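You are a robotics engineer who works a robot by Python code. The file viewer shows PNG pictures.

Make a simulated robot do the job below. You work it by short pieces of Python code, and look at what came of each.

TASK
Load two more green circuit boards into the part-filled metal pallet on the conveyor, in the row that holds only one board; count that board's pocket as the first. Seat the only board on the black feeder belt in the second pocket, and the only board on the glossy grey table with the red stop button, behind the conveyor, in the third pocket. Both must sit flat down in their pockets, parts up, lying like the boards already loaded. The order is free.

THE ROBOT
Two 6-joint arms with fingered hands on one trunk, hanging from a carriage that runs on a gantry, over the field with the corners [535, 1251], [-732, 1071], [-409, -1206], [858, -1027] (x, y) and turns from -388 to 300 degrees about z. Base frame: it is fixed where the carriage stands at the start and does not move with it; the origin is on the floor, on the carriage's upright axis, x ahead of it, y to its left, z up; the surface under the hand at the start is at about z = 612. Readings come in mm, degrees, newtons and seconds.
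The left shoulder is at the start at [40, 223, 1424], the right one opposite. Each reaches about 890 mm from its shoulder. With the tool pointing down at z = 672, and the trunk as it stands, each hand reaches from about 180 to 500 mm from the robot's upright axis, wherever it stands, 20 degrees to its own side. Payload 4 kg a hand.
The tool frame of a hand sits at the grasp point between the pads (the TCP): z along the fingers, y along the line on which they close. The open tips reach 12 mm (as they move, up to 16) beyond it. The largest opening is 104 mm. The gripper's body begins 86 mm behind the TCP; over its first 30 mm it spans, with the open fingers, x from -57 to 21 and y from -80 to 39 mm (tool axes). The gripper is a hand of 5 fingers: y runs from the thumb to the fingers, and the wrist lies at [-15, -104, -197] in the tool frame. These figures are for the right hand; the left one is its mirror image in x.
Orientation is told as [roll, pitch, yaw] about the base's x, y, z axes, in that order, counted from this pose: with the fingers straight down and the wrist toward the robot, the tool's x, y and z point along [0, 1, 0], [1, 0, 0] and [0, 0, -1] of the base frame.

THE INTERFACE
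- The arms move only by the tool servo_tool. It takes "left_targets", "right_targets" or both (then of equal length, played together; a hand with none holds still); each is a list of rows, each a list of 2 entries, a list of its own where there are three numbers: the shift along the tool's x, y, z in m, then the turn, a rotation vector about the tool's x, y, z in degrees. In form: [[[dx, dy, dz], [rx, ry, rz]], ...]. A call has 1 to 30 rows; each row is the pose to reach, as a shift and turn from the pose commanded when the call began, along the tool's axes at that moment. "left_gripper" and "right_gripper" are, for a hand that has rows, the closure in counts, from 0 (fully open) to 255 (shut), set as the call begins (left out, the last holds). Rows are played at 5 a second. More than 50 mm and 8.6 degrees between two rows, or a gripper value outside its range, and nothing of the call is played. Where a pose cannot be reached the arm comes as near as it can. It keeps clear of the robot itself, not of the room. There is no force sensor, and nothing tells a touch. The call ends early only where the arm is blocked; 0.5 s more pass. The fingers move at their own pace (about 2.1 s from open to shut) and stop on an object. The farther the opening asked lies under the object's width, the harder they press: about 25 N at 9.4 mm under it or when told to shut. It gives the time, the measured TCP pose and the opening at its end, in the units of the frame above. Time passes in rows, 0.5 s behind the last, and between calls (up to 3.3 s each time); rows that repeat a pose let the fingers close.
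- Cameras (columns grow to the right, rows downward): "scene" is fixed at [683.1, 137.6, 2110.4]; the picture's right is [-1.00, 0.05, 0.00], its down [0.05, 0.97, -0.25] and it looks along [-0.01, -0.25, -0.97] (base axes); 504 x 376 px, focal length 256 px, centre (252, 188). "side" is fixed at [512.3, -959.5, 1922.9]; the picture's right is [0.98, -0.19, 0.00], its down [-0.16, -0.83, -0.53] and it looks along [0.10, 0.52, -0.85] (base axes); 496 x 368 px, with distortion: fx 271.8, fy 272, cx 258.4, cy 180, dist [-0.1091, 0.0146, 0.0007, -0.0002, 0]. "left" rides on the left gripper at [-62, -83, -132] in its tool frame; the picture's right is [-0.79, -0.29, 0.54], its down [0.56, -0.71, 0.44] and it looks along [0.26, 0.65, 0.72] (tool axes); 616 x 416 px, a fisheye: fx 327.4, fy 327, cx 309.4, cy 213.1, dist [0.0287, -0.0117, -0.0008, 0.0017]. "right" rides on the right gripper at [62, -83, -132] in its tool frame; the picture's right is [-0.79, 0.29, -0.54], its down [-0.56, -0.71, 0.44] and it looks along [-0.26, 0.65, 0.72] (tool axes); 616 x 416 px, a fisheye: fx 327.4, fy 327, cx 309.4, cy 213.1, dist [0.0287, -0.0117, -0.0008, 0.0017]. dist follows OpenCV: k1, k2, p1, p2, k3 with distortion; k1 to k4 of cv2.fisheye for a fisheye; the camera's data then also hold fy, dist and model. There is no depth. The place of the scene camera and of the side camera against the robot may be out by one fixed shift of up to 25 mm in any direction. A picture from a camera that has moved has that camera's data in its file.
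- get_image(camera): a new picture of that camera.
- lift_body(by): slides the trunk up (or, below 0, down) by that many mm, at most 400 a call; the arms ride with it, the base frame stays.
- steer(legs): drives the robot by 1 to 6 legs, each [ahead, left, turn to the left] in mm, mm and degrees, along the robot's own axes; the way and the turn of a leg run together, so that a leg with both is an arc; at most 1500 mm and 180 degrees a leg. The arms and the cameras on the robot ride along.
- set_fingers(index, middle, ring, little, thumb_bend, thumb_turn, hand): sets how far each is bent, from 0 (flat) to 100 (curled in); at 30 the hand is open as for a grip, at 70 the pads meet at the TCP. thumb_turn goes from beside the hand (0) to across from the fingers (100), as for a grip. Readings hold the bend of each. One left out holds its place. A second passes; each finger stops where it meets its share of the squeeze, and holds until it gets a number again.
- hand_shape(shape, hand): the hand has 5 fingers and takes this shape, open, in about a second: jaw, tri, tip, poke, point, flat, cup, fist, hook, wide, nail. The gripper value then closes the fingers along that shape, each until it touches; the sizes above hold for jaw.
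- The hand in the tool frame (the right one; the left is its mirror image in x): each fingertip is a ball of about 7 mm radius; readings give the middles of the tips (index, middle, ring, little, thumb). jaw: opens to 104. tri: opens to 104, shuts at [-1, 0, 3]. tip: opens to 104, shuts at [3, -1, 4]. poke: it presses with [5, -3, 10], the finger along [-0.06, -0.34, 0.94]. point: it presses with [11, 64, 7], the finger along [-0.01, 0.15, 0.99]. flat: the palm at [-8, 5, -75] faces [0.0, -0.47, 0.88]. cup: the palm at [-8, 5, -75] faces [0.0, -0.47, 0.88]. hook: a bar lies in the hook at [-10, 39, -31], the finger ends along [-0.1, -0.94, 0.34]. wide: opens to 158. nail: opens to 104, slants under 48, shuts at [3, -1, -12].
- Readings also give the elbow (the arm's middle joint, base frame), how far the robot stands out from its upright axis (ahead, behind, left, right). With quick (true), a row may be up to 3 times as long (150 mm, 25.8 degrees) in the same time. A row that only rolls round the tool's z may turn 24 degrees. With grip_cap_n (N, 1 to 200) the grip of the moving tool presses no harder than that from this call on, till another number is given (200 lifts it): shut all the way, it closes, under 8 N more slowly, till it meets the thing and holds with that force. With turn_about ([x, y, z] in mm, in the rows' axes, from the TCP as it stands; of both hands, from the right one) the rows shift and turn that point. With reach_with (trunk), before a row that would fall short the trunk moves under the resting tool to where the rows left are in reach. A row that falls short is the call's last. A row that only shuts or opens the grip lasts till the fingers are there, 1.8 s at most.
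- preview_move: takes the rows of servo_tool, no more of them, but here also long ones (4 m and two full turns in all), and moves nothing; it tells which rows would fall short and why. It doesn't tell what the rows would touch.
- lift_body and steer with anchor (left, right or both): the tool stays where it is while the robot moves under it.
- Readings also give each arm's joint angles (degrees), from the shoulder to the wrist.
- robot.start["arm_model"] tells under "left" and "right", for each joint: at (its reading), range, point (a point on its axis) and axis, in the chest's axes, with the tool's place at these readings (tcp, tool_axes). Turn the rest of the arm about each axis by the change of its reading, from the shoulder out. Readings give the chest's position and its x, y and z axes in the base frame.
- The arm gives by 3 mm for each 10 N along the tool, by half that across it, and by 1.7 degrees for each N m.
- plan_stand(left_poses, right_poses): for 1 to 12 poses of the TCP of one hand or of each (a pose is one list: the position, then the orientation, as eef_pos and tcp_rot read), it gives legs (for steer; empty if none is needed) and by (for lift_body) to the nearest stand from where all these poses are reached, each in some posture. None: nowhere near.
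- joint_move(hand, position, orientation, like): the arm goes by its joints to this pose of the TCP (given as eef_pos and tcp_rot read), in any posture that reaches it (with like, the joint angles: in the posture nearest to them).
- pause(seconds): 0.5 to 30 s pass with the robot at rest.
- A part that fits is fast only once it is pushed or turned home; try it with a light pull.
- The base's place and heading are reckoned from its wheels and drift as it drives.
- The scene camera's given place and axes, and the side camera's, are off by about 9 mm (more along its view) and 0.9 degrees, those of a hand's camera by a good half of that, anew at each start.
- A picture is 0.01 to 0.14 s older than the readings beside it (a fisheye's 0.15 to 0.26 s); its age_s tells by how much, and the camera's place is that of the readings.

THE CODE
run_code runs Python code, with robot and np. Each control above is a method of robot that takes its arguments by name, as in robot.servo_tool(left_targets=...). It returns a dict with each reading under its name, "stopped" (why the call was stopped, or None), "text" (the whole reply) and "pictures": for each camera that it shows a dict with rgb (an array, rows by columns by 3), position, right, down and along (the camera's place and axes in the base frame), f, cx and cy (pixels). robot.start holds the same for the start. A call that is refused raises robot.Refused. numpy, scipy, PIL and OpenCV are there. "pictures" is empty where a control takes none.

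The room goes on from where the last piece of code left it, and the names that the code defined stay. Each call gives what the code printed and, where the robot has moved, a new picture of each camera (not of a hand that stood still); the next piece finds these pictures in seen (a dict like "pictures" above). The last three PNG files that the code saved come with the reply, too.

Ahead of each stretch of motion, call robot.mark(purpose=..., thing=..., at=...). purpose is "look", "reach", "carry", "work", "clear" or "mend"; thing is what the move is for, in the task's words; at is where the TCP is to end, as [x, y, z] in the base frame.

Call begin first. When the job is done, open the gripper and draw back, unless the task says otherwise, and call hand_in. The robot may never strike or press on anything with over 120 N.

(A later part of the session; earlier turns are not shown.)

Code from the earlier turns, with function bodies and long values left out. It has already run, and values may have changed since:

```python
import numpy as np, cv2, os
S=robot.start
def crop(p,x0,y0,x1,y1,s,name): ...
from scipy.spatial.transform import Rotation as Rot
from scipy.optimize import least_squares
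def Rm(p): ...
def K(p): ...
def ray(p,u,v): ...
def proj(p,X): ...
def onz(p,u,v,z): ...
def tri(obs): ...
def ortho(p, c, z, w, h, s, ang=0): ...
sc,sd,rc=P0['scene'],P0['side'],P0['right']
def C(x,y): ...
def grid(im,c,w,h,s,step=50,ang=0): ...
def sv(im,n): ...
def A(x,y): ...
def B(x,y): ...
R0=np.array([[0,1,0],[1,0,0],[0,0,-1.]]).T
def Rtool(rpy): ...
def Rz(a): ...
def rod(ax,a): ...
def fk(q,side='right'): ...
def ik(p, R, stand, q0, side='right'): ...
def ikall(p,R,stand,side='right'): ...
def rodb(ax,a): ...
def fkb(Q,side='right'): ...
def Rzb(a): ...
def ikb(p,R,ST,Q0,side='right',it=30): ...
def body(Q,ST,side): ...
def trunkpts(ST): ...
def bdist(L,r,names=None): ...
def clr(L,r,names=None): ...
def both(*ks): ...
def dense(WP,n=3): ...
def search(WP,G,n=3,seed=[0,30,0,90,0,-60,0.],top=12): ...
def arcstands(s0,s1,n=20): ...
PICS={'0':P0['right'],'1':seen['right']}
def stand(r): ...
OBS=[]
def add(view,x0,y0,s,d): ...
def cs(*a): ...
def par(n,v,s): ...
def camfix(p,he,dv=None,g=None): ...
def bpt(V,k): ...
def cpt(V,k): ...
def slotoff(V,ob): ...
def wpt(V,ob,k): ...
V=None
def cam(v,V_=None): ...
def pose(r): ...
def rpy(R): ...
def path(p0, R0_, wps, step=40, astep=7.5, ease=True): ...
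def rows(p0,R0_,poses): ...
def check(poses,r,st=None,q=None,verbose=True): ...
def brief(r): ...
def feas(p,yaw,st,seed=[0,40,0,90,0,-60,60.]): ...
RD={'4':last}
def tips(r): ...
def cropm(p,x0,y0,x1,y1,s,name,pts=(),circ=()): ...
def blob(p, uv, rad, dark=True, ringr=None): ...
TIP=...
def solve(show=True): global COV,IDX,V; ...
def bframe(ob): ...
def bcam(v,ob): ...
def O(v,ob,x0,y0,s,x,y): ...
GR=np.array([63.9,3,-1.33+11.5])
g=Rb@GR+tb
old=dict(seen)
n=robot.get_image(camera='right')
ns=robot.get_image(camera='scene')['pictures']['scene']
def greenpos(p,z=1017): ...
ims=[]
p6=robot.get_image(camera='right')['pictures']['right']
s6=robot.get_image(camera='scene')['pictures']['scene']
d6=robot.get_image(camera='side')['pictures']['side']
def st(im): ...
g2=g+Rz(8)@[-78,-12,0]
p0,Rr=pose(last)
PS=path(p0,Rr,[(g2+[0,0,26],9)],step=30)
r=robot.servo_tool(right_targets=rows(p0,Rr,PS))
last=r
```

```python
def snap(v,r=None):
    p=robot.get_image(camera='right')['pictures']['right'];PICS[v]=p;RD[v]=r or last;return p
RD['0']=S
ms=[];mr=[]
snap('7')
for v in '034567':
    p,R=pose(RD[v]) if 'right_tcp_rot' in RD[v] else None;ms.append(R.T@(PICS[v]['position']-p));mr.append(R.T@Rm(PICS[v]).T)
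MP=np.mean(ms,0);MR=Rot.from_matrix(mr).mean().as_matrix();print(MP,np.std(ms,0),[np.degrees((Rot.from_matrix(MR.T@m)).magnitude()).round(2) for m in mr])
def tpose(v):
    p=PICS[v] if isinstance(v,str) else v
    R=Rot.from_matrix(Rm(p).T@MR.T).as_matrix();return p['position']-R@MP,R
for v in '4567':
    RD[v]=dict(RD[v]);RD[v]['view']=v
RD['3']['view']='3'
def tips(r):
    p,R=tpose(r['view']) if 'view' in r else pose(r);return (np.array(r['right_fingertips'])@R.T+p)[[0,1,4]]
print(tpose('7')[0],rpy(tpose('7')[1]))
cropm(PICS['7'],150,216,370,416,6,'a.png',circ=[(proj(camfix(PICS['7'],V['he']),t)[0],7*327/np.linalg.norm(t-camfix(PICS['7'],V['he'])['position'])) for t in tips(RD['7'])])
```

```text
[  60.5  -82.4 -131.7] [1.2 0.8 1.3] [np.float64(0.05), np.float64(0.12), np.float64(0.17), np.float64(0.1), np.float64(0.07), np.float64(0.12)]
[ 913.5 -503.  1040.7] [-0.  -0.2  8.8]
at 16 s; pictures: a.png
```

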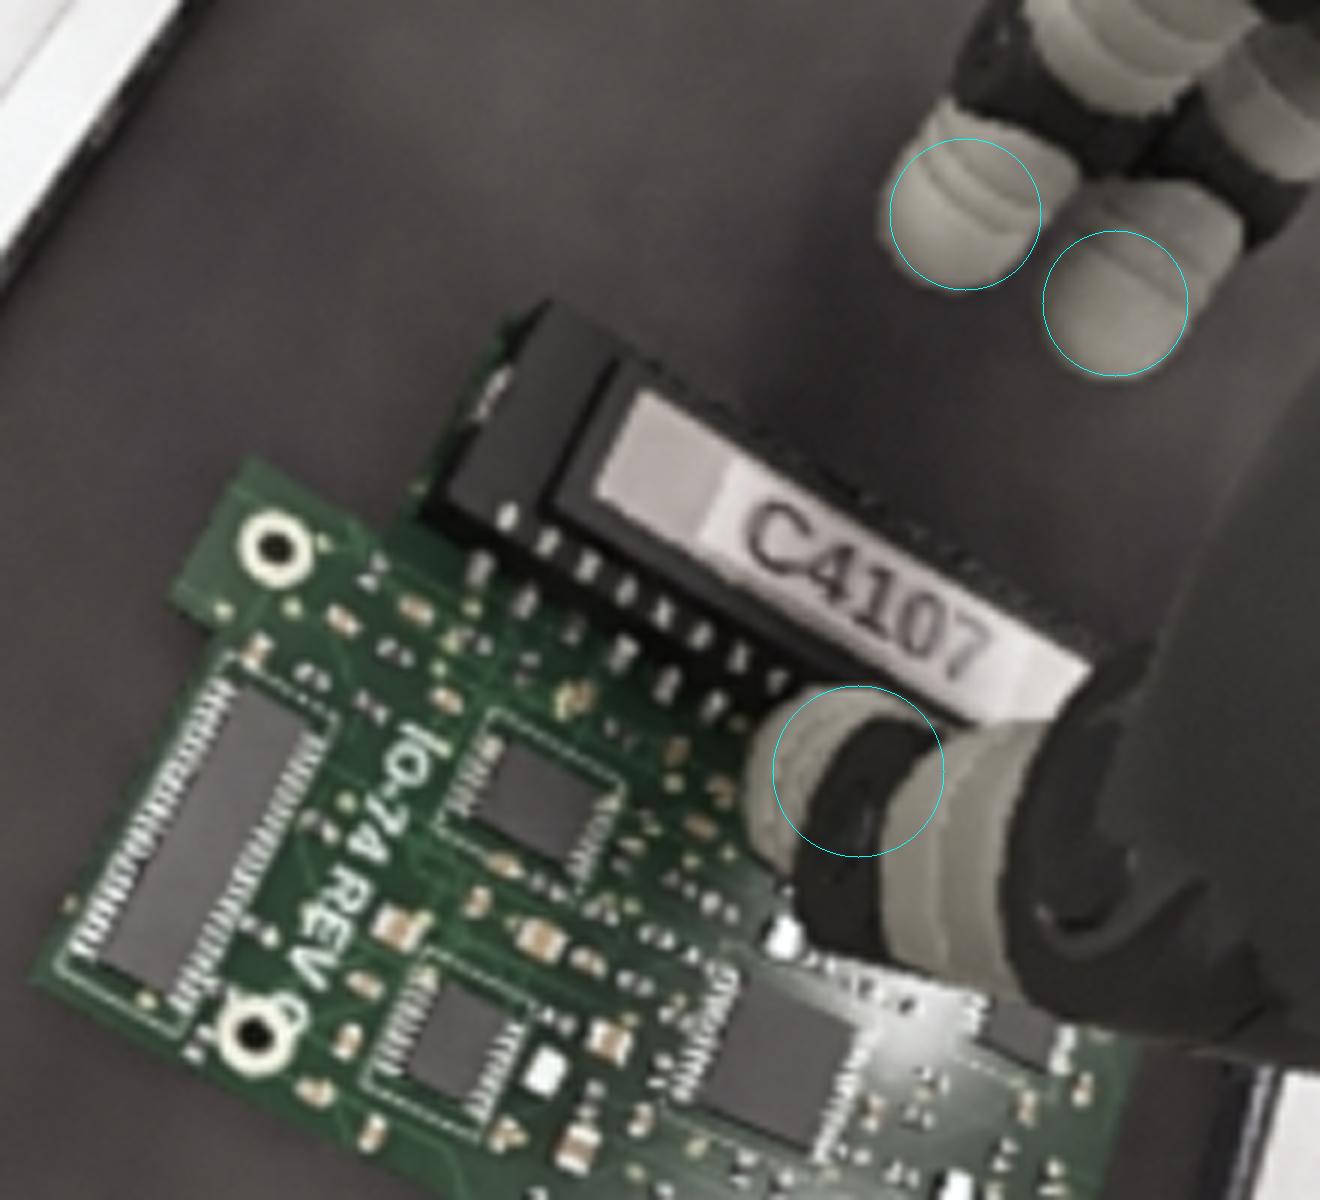

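```python
def bpt(V,k):
    if k[0]=='K': return V[k]
    return np.r_[V[k],V['hz'][1] if k[0]=='L' else V['hz'][0]]
SAMEZ={'X2':'X'}
_w=wpt
def wpt(V,ob,k):
    if ob in SAMEZ:
        b=V[ob];return Rz(b[2])@bpt(V,k)+[b[0],b[1],V[SAMEZ[ob]][2]]
    return _w(V,ob,k)
par('X2',[851,-514,9],1e3);par('v7',[0]*6,[.4,.4,.4,.1,.1,.1])
for k,v in dict(O1=(49,53),O2=(35,53),O3=(1,47),O4=(1,-47),K1=(24,-14,0),K2=(35,-9,0),K3=(14,6,0)).items(): par(k,v,1e3)
n0=len(OBS)
add('7',150,216,6,{'X2':dict(H1=(255,1035),H2=(275,547),L1=(592,490),L2=(645,389),L4=(1091,668),O1=(250,455),O2=(168,598),O3=(30,978),K1=(780,1055),K2=(786,937),K3=(546,1071))})
add('4',150,210,6,{'X':dict(O1=(215,418),O2=(160,515),O3=(66,803),O4=(797,1138),K1=(621,856),K2=(626,765),K3=(445,861))})
add('2',0,90,7,{'B3':dict(K1=(850,872),K2=(940,870)),'B4':dict(K1=(223,581),K2=(305,576))})
add('2',170,170,7,{'B2':dict(K1=(335,594),K2=(418,583))})
add('1',160,220,7,{'B4':dict(K1=(622,1117),K2=(651,1028),K3=(451,1062))})
TIP+=[('7',0,150+960.5/6-.5,216+213.5/6-.5),('7',1,150+1113.5/6-.5,216+305.5/6-.5)]
solve(['he','pal','pitch','X','X2','hz','K1','K2','K3','O1','O2','O3','O4','pk','g0','g1','v7','v4'])
Rb=Rz(V['X2'][2]);tb=np.r_[V['X2'][:2],V['X'][2]]
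g=Rb@GR+tb;p0,Rr=tpose('7');print(g,p0,Rr.T@(g-p0))
```

```text
rms 0.32 [(('1', 'B4', 'L4'), array([ 0.1, -1.5])), (('1', 'P4', 'C5'), array([ 0.3, -1.4])), (('7', 'X2', 'L4'), array([2.3, 0.4]))]
tips [ 0.7 -0.6 -0.2  0.1  0.4 -0.5  0.4  0.2 -0.3 -0.1  0.4  0.4 -0.6 -0.1
 -0.9 -0.3]
he [-1.29 -8.05  1.75  0.24  0.22 -0.31] +- [0.6  0.89 1.85 0.21 0.17 0.26]
pal [ 425.84 -305.33  848.88    8.32] +- [1.58 2.73 2.75 0.37]
pitch [  92.81   -0.08 -149.8 ] +- [0.8  0.56 1.4 ]
pk [ 53.83  50.44  76.69  39.68 -35.2 ] +- [0.48 0.46 0.68 0.39 0.36]
hz [-1.32 12.54] +- [0.22 0.27]
g0 [-4.01 -2.09 -0.04] +- [2.46 3.31 0.12]
g1 [-0.34 -0.43  0.  ] +- [2.17 2.29 0.11]
X [ 926.64 -491.18 1010.28    9.12] +- [1.45 1.27 2.18 0.43]
v4 [ 0.   -0.    0.22 -0.01 -0.01  0.  ] +- [0.5  0.5  0.45 0.1  0.1  0.1 ]
X2 [ 846.03 -515.79    7.62] +- [1.38 1.28 0.44]
v7 [-0.   -0.   -0.14 -0.03 -0.01  0.  ] +- [0.4  0.4  0.38 0.1  0.1  0.1 ]
O1 [49.14 52.51] +- [0.74 0.69]
O2 [34.61 52.55] +- [0.66 0.68]
O3 [ 0.78 47.48] +- [0.59 0.66]
O4 [  0.91 -47.77] +- [0.63 0.71]
K1 [ 24.54 -14.16  -0.68] +- [0.59 0.52 0.36]
K2 [34.67 -9.63  1.18] +- [0.62 0.5  0.34]
K3 [13.55  7.46  4.16] +- [0.67 0.8  1.96]
[ 909.  -504.3 1020.4] [ 913.5 -503.  1040.7] [-0.6 -4.7 20.2]
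at 16 s; pictures: none, as the robot has not moved
```

```python
g[2]=1019.7
Rg=Rtool([0,0,V['X2'][2]])
PS=[(np.r_[g[:2],1032],Rg),(g+[0,0,3.5],Rg),(g,Rg)]
r=robot.servo_tool(right_targets=rows(p0,Rr,PS));last=r;brief(r)
snap('8');print(tpose('8')[0],rpy(tpose('8')[1]))
c8=camfix(PICS['8'],V['he']);pr=proj(c8,[wpt(V,'X2',k) for k in ('H1','H2','L1','L2','O1','O2','K2')])
cropm(PICS['8'],150,196,370,416,6,'a.png',pts=pr)
```

```text
stopped None
clock 16.7
right_eef_pos [908.1, -503.4, 1023.2]
right_tcp_rot [0.0, 0.2, 8.0]
right_width 39.3
right_fingertips [[7.8, 26.2, 4.3], [-9.8, 27.1, 4.1], [-25.9, -6.6, -54.9], [-41.6, -10.2, -61.9], [-0.2, -28.4, 3.2]]
right_bend [55.0, 55.0, 95.0, 96.0, 54.0, 100.0]
right_joint angles [-19.1, 62.3, 0.0, 77.1, 25.9, -55.4, 85.7]
chest position [121.1, -759.4, 1483.8]
["right joints allow a turn about the tool's z of: [70.0, -40.0]"]
[ 909.5 -502.7 1023.6] [0.1 0.2 7.8]
at 17 s; pictures: scene, right, side, a.png
```

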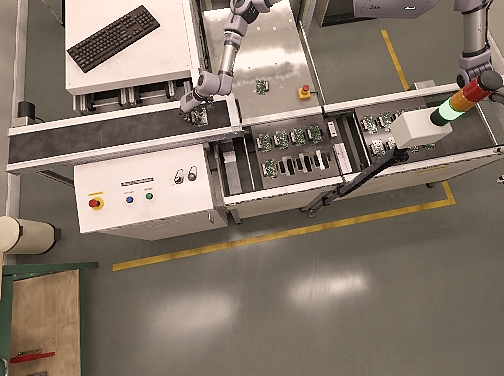

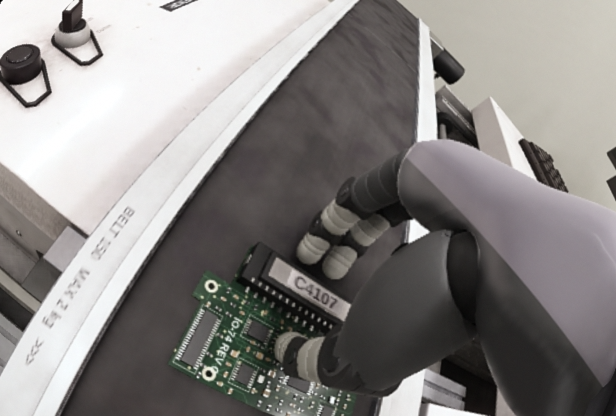

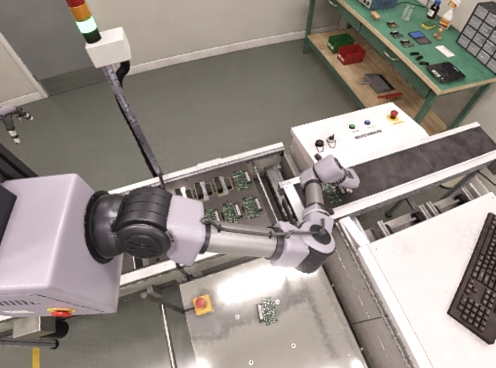

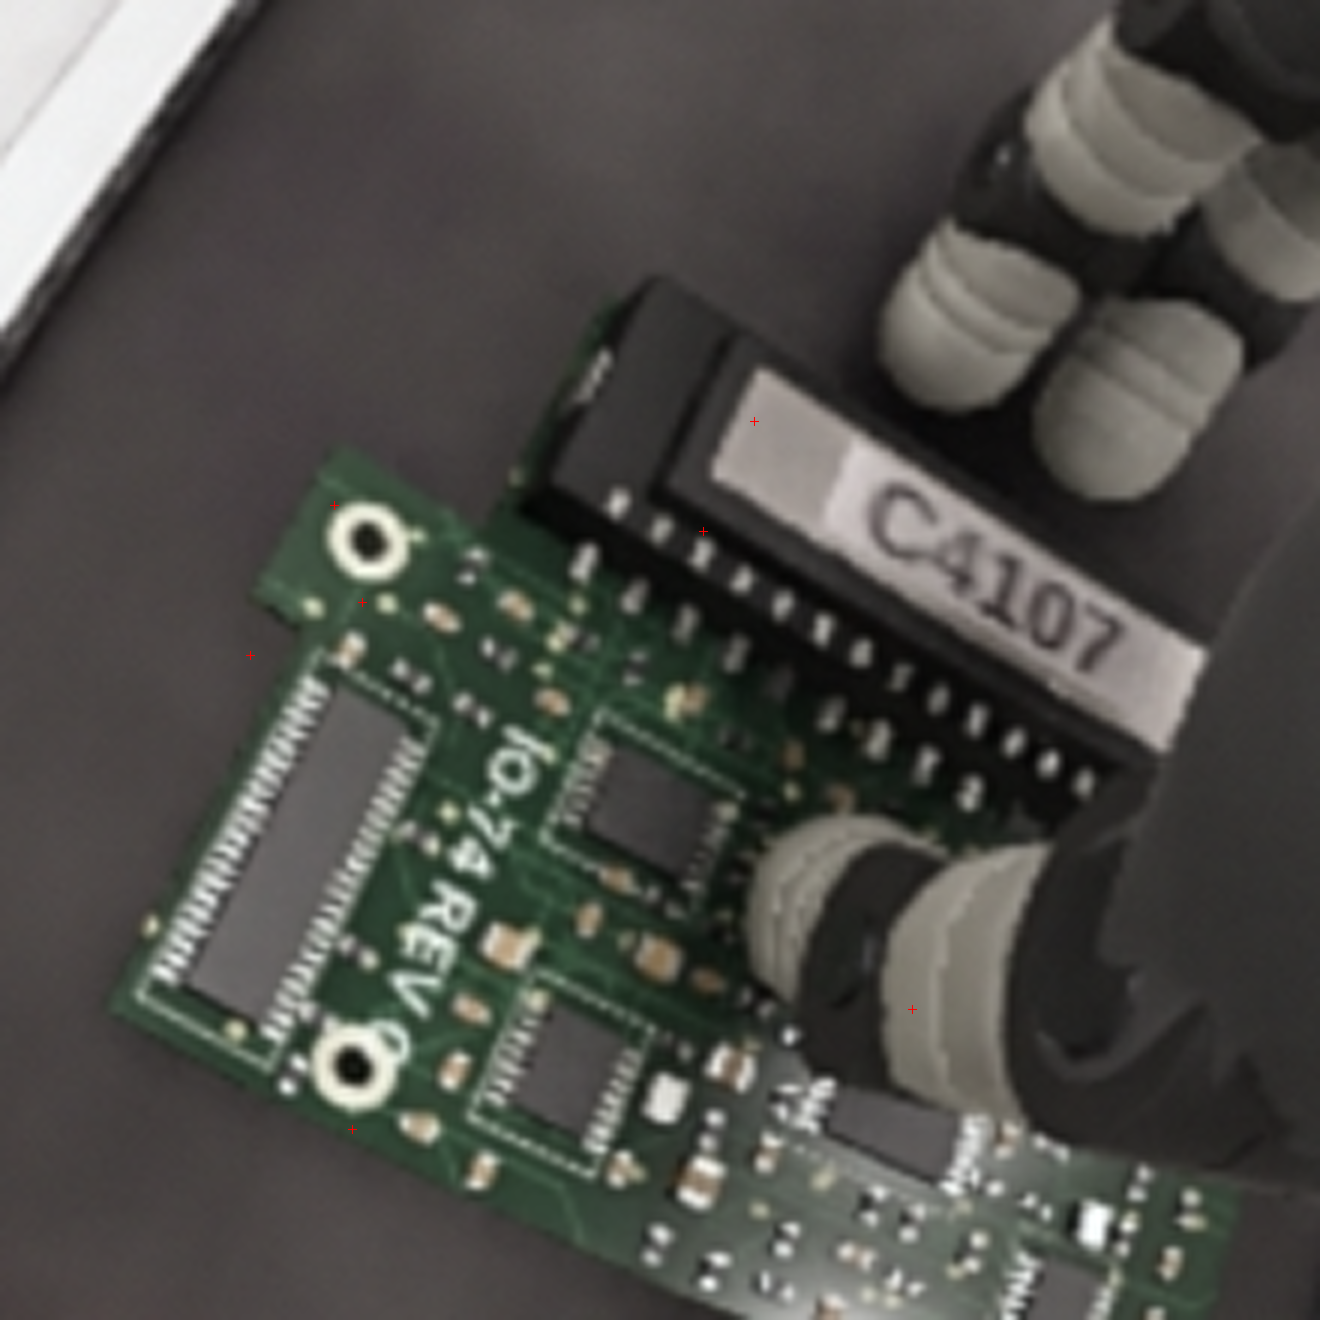

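```python
def px(x0,y0,s,d): return {k:(x0+(x+.5)/s-.5,y0+(y+.5)/s-.5) for k,(x,y) in d.items()}
def toolcam(p=None):
    q=dict(PICS['8'] if p is None else p);q['position']=MP;q['right'],q['down'],q['along']=MR.T
    return camfix(q,V['he'])
def pnp(d,init=(0,-64,12),level=None,show=True):
    # board pose in the tool frame; the nominal grasp has board x along tool y
    c=toolcam();Xb=np.array([bpt(V,k) for k in d]);uv=np.array(list(d.values()))
    def f(x):
        R=Rot.from_rotvec(np.radians(x[3:])).as_matrix()@R0.T
        e=(proj(c,Xb@R.T+x[:3])-uv).ravel()/.35
        return e if level is None else np.r_[e,x[3:5]/level]
    r=least_squares(f,np.r_[init,0,0,0.],loss='soft_l1');x=r.x;R=Rot.from_rotvec(np.radians(x[3:])).as_matrix()@R0.T
    sd_=np.sqrt(np.diag(np.linalg.inv(r.jac.T@r.jac)))
    if show: print('connector foot in tool',R@[63.9,3,V['hz'][0]]+x[:3],'rot',x[3:].round(2),'sd',sd_.round(2),'rms',np.sqrt((r.fun[:2*len(d)]**2).mean()).round(2)*.35)
    return R,x[:3]
d8=px(150,196,6,dict(H1=(353,1068),H2=(368,541),L1=(710,473),L2=(762,366),L3=(1163,752),L4=(1207,650),O1=(338,443),O2=(253,595),O3=(108,1008),K3=(665,1098)))
d7={o[2]:o[3:] for o in OBS if o[0]=='7'};d4={o[2]:o[3:] for o in OBS if o[0]=='4'}
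for v,d in (('4',d4),('7',d7),('8',d8)):
    for lv in (None,.1):
        R,t=pnp(d,level=lv);p,Rt=tpose(v);print('   ',v,p+Rt@(R@[63.9,3,V['hz'][0]]+t))
snap('8b');cropm(PICS['8b'],150,196,370,416,6,'a.png',pts=d8.values());print(tpose('8b')[0])
```

```text
connector foot in tool [ 3.1 23.3 87.1] rot [-0.2 -0.1 -1.9] sd [0.2 0.2 0.7 0.7 0.6 0.2] rms 0.24849999999999997
    4 [ 989.3 -478.1 1008.6]
connector foot in tool [ 3.1 23.2 87.1] rot [-0.  -0.  -1.9] sd [0.1 0.1 0.4 0.1 0.1 0.1] rms 0.24849999999999997
    4 [ 989.3 -478.1 1008.6]
connector foot in tool [-0.3 -4.9 31.7] rot [0.7 0.8 1.1] sd [0.2 0.1 0.8 1.1 0.7 0.2] rms 0.4725
    7 [ 908.8 -504.1 1009. ]
connector foot in tool [-0.5 -4.8 31.3] rot [0.  0.  1.2] sd [0.1 0.1 0.4 0.1 0.1 0.1] rms 0.595
    7 [ 908.9 -504.2 1009.4]
connector foot in tool [ 2.3  5.2 15.3] rot [-4.1  6.3 -2.5] sd [0.3 0.5 1.2 1.2 0.7 0.5] rms 1.1689999999999998
    8 [ 914.3 -499.7 1008.4]
connector foot in tool [ 0.5  4.2 15.4] rot [-0.   0.1  0. ] sd [0.2 0.3 0.7 0.1 0.1 0.2] rms 1.9389999999999998
    8 [ 913.5 -501.6 1008.2]
[ 909.5 -502.7 1023.6]
at 17 s; pictures: a.png
```

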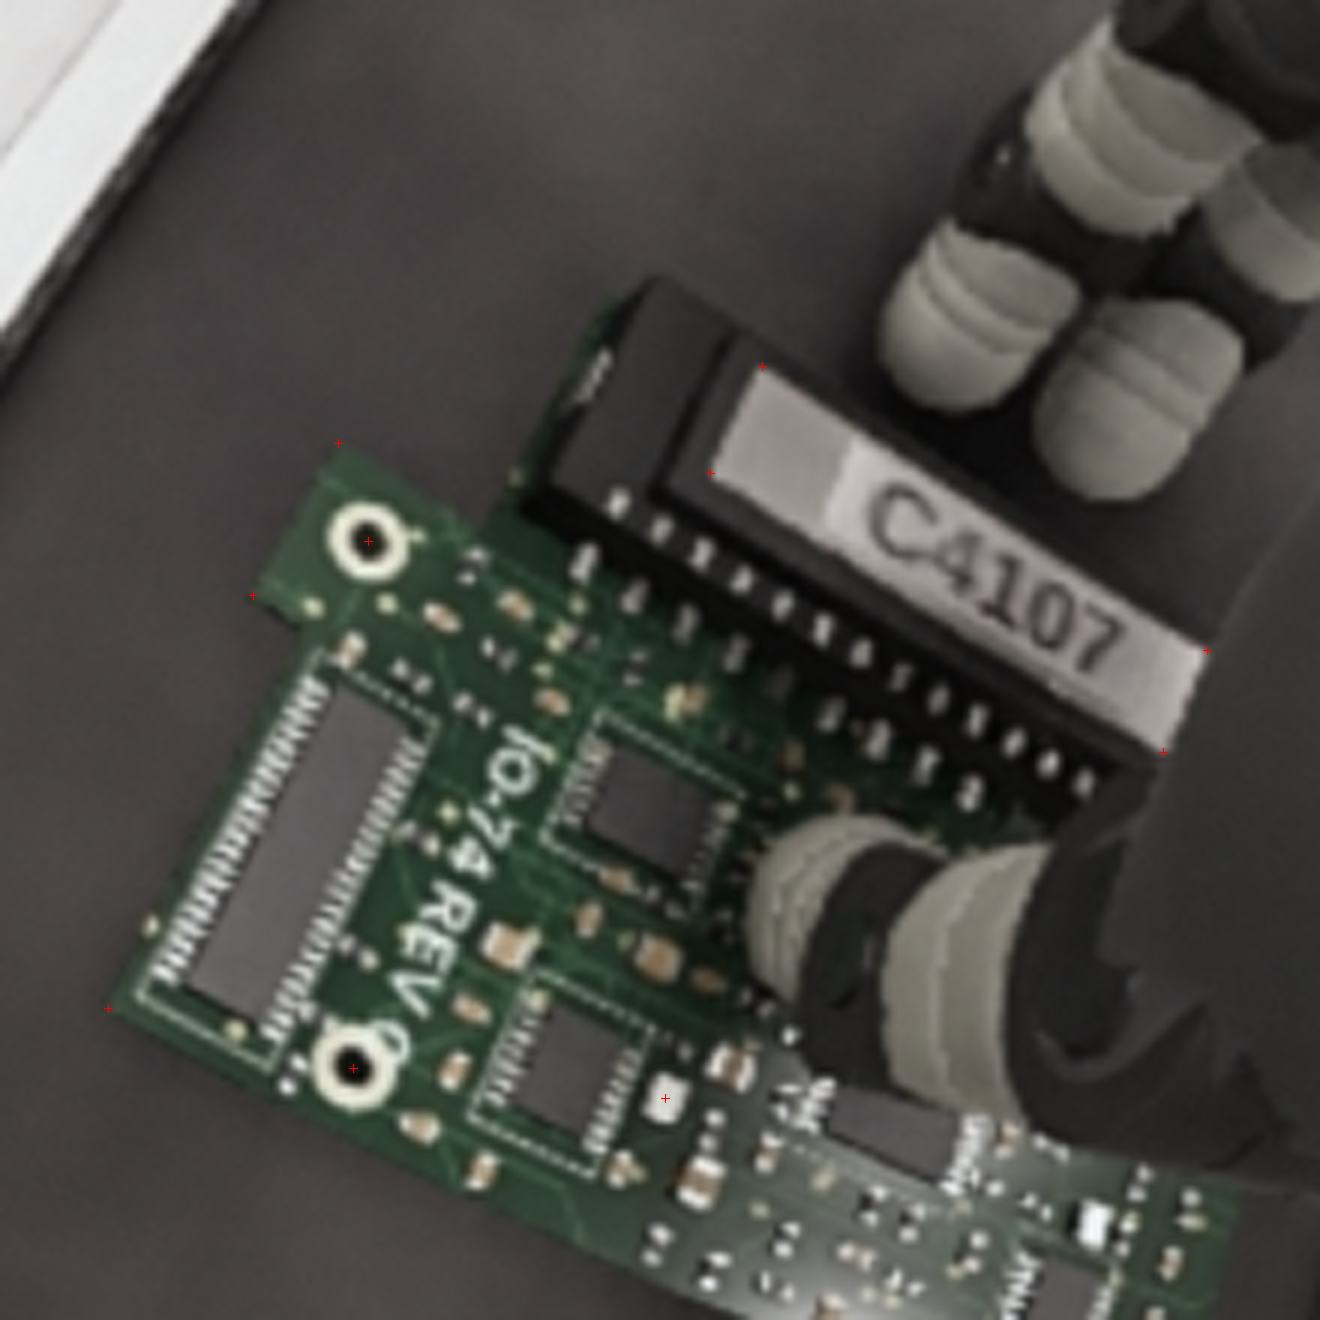

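```python
r=robot.pause(seconds=.5);last=r;brief(r)
snap('9');print(tpose('9')[0],rpy(tpose('9')[1]))
R,t=pnp(d8,level=.1);print({k:(proj(toolcam(),R@bpt(V,k)+t)[0]-d8[k]).round(1) for k in d8})
cropm(PICS['9'],150,196,370,416,6,'a.png',pts=d8.values())
```

```text
stopped None
clock 17.2
right_eef_pos [908.1, -503.4, 1023.1]
right_tcp_rot [0.0, 0.3, 8.0]
right_width 39.3
right_fingertips [[7.8, 26.2, 4.3], [-9.8, 27.1, 4.1], [-25.9, -6.6, -54.9], [-41.6, -10.2, -61.9], [-0.2, -28.4, 3.2]]
right_bend [55.0, 55.0, 95.0, 96.0, 54.0, 100.0]
right_joint angles [-19.2, 62.4, 0.0, 77.1, 26.1, -55.4, 85.6]
chest position [121.0, -759.4, 1483.6]
[]
[ 909.5 -502.8 1023.6] [0.1 0.3 7.9]
connector foot in tool [ 0.5  4.2 15.4] rot [-0.   0.1  0. ] sd [0.2 0.3 0.7 0.1 0.1 0.2] rms 1.9389999999999998
{'H1': array([ 0. , -0.9]), 'H2': array([-0.7,  0.2]), 'L1': array([-1.7, -0.2]), 'L2': array([-2. , -0.2]), 'L3': array([6.2, 3.3]), 'L4': array([3.2, 2.4]), 'O1': array([-0.2,  0.7]), 'O2': array([ 0.1, -0.2]), 'O3': array([0.5, 0. ]), 'K3': array([ 0.2, -0.6])}
at 17 s; pictures: scene, side, a.png
```

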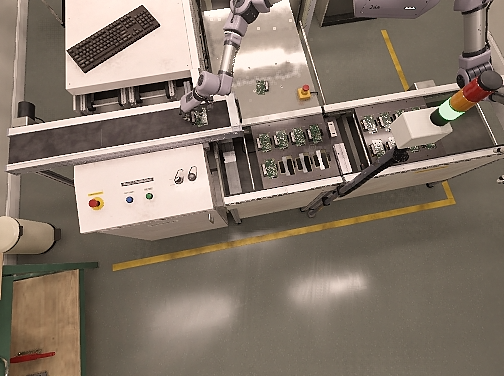

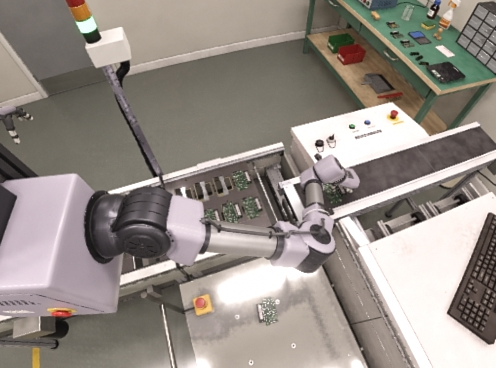

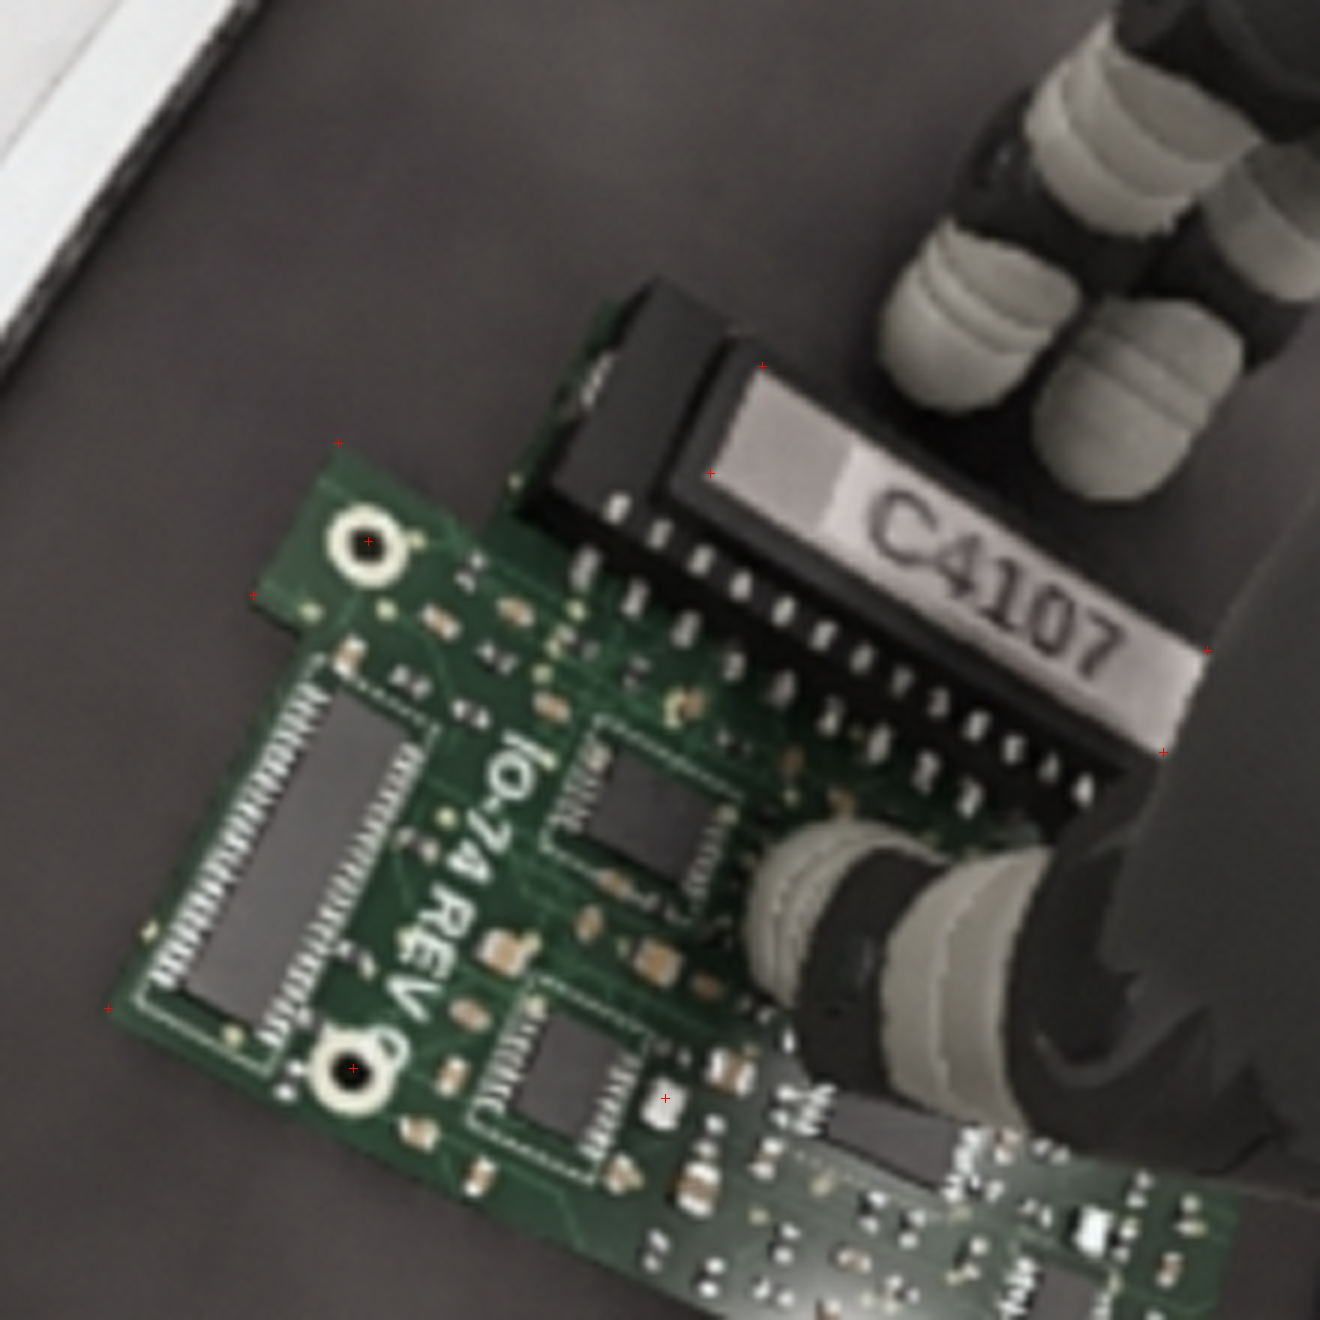

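```python
d9=px(150,196,6,dict(H1=(351,1072),H2=(367,546),L1=(709,477),L2=(760,371),O1=(337,447),O2=(251,599),O3=(107,1013),K3=(663,1104)))
for k in ('H1','H2'): print(d9[k],blob(PICS['9'],d9[k],2.2))
for d in (d9,{k:v for k,v in d7.items() if k!='L4'}):
  for lv in (None,.1):
    R,t=pnp(d,level=lv);print({k:(proj(toolcam(),R@bpt(V,k)+t)[0]-d[k]).round(1) for k in d})
c=toolcam()
for i,f in enumerate(np.array(last['right_fingertips'])[[0,1,4]]): print(i,proj(c,f)[0],((proj(c,f)[0]-[150,196])+.5)*6)
```

```text
(208.08333333333334, 374.25) (np.float64(208.0625), np.float64(374.3125), np.float32(-76.95746))
(210.75, 286.5833333333333) (np.float64(210.8125), np.float64(286.5625), np.float32(-71.072586))
connector foot in tool [ 0.4  3.3 13.9] rot [-1.4  0.9  0.2] sd [0.3 0.3 1.  1.3 1.2 0.4] rms 0.287
{'H1': array([-0.2, -0.2]), 'H2': array([-0.1, -0.2]), 'L1': array([-0.3,  0.3]), 'L2': array([-0.1, -0.2]), 'O1': array([0.4, 0.1]), 'O2': array([ 0.5, -0.4]), 'O3': array([-0. ,  0.5]), 'K3': array([0.1, 0.2])}
connector foot in tool [ 0.2  2.9 13.9] rot [-0.   0.   0.7] sd [0.1 0.2 0.4 0.1 0.1 0.2] rms 0.33949999999999997
{'H1': array([-0.1, -0.2]), 'H2': array([-0.1, -0.1]), 'L1': array([-0.4,  0.1]), 'L2': array([-0.3, -0.1]), 'O1': array([0.5, 0.4]), 'O2': array([ 0.6, -0.5]), 'O3': array([-0.2,  0.1]), 'K3': array([0.6, 0.4])}
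connector foot in tool [-0.4 -4.8 30.7] rot [-0.8  0.1  1.1] sd [0.2 0.1 0.7 1.  0.5 0.2] rms 0.217
{'H1': array([-0.1, -0.2]), 'H2': array([0.1, 0. ]), 'L1': array([-0.2,  0.1]), 'L2': array([-0.1, -0.5]), 'O1': array([0.2, 0.2]), 'O2': array([ 0.3, -0.3]), 'O3': array([-0. ,  0.4]), 'K1': array([-0.2,  0.2]), 'K2': array([ 0.1, -0.2]), 'K3': array([0. , 0.2])}
connector foot in tool [-0.5 -4.9 31.1] rot [-0.   0.   1.3] sd [0.1 0.1 0.4 0.1 0.1 0.1] rms 0.22399999999999998
{'H1': array([-0. , -0.2]), 'H2': array([0.1, 0. ]), 'L1': array([-0.2, -0. ]), 'L2': array([-0.3, -0.5]), 'O1': array([0.2, 0.3]), 'O2': array([ 0.3, -0.4]), 'O3': array([-0.1,  0.2]), 'K1': array([-0.2,  0.3]), 'K2': array([ 0., -0.]), 'K3': array([0.2, 0.1])}
0 [308.4 251. ] [953.4 332.8]
1 [333.3 265.9] [1103.   422.2]
2 [289.2 347.7] [838.4 913.1]
at 17 s; pictures: none, as the robot has not moved
```

```python
r=robot.servo_tool(right_targets=[[[0,.002,-.002],[0,0,0]]]*3,right_gripper=255,grip_cap_n=15);last=r;brief(r)
snap('10');print(tpose('10')[0],rpy(tpose('10')[1]))
cropm(PICS['10'],150,196,370,416,6,'a.png',pts=d9.values())
```

```text
stopped None
clock 18.2
right_eef_pos [911.3, -504.0, 1023.7]
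right_tcp_rot [0.0, 0.1, 8.0]
right_width 20.4
right_fingertips [[7.2, 18.0, 4.9], [-9.9, 17.5, 3.6], [-25.9, -6.6, -54.9], [-41.6, -10.2, -61.9], [0.1, -20.9, 3.5]]
right_bend [61.0, 62.0, 95.0, 96.0, 61.0, 100.0]
right_joint angles [-19.0, 62.4, 0.0, 76.9, 26.0, -55.3, 85.5]
chest position [121.0, -759.3, 1483.6]
["right joints allow a turn about the tool's z of: [70.0, -40.0]"]
[ 911.6 -503.5 1024.5] [0.  0.1 7.9]
at 18 s; pictures: scene, right, side, a.png
```

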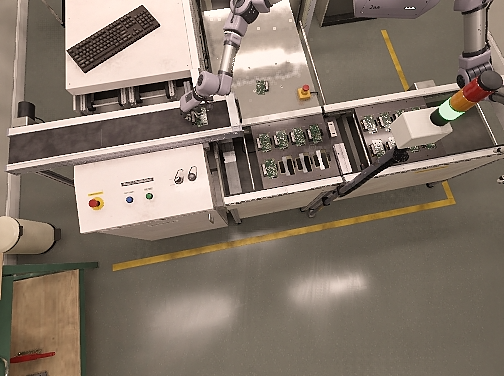

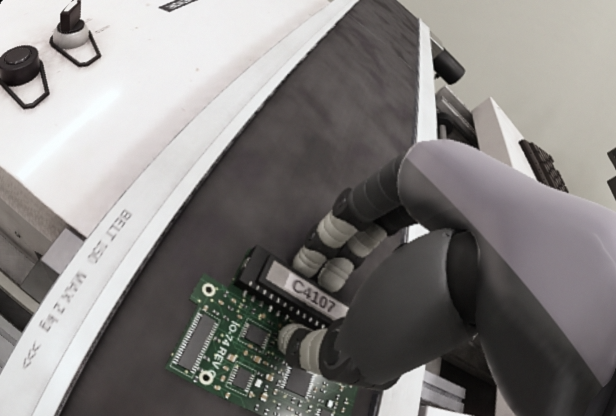

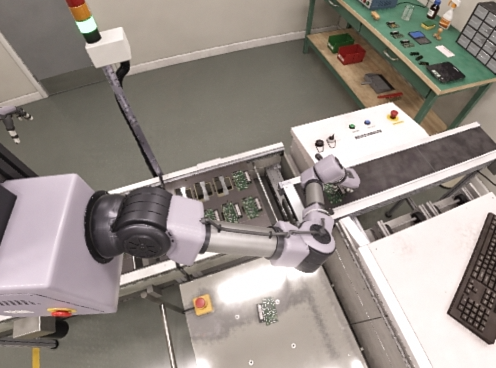

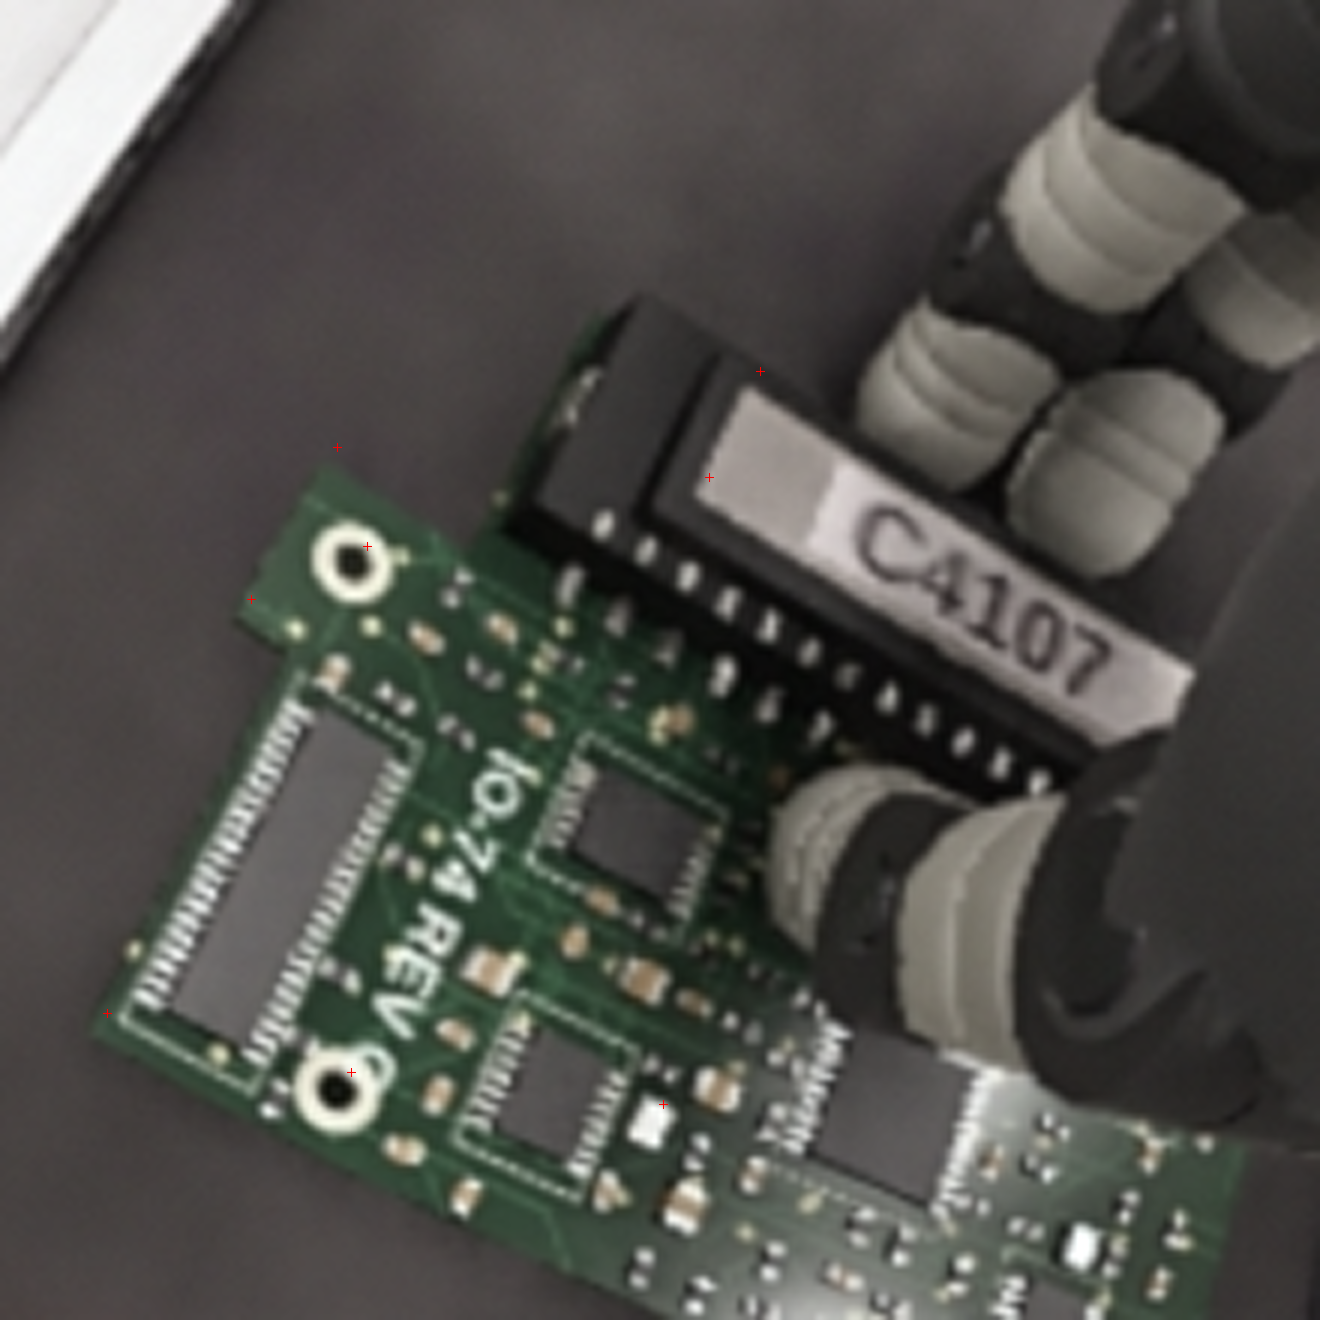

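```python
robot.mark(purpose='carry',thing='belt board to the second pocket',at=[489,-293,861])
r=robot.servo_tool(right_targets=[[[0,0,-z/1000],[0,0,0]] for z in (1,8,20,34,42,44)]);last=r;brief(r)
snap('11');print(tpose('11')[0],rpy(tpose('11')[1]))
d10=px(150,196,6,dict(H1=(337,1091),H2=(353,563),L1=(696,494),L2=(748,385),O1=(323,465),O2=(236,617),O3=(91,1033),K3=(650,1121)))
pnp(d10)
cropm(PICS['11'],150,196,370,416,6,'a.png',pts=d10.values())
```

```text
stopped None
clock 19.9
right_eef_pos [908.9, -501.2, 1065.1]
right_tcp_rot [-0.1, -0.1, 7.9]
right_width 14.7
right_fingertips [[7.2, 16.9, 4.1], [-9.9, 17.5, 3.6], [-27.2, -6.5, -64.7], [-42.3, -9.1, -67.9], [-0.7, -14.4, 2.9]]
right_bend [62.0, 63.0, 100.0, 100.0, 66.0, 100.0]
right_joint angles [-40.5, 82.5, 0.0, 84.9, 36.5, -47.6, 105.3]
chest position [120.6, -759.5, 1483.1]
["right hand out of reach, approached as far as the arm can: row 6 (row 6: the arm can't take that pose from this posture; short by 4.0 mm and 0.0 degrees)", "right joints allow a turn about the tool's z of: [80.0, 0.0]"]
[ 910.4 -501.9 1064.2] [-0.1  0.1  7.8]
connector foot in tool [ 0.7  1.6 13.5] rot [-2.2  0.1  0.1] sd [0.2 0.3 1.  1.3 1.1 0.3] rms 0.294
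at 20 s; pictures: scene, right, side, a.png
```

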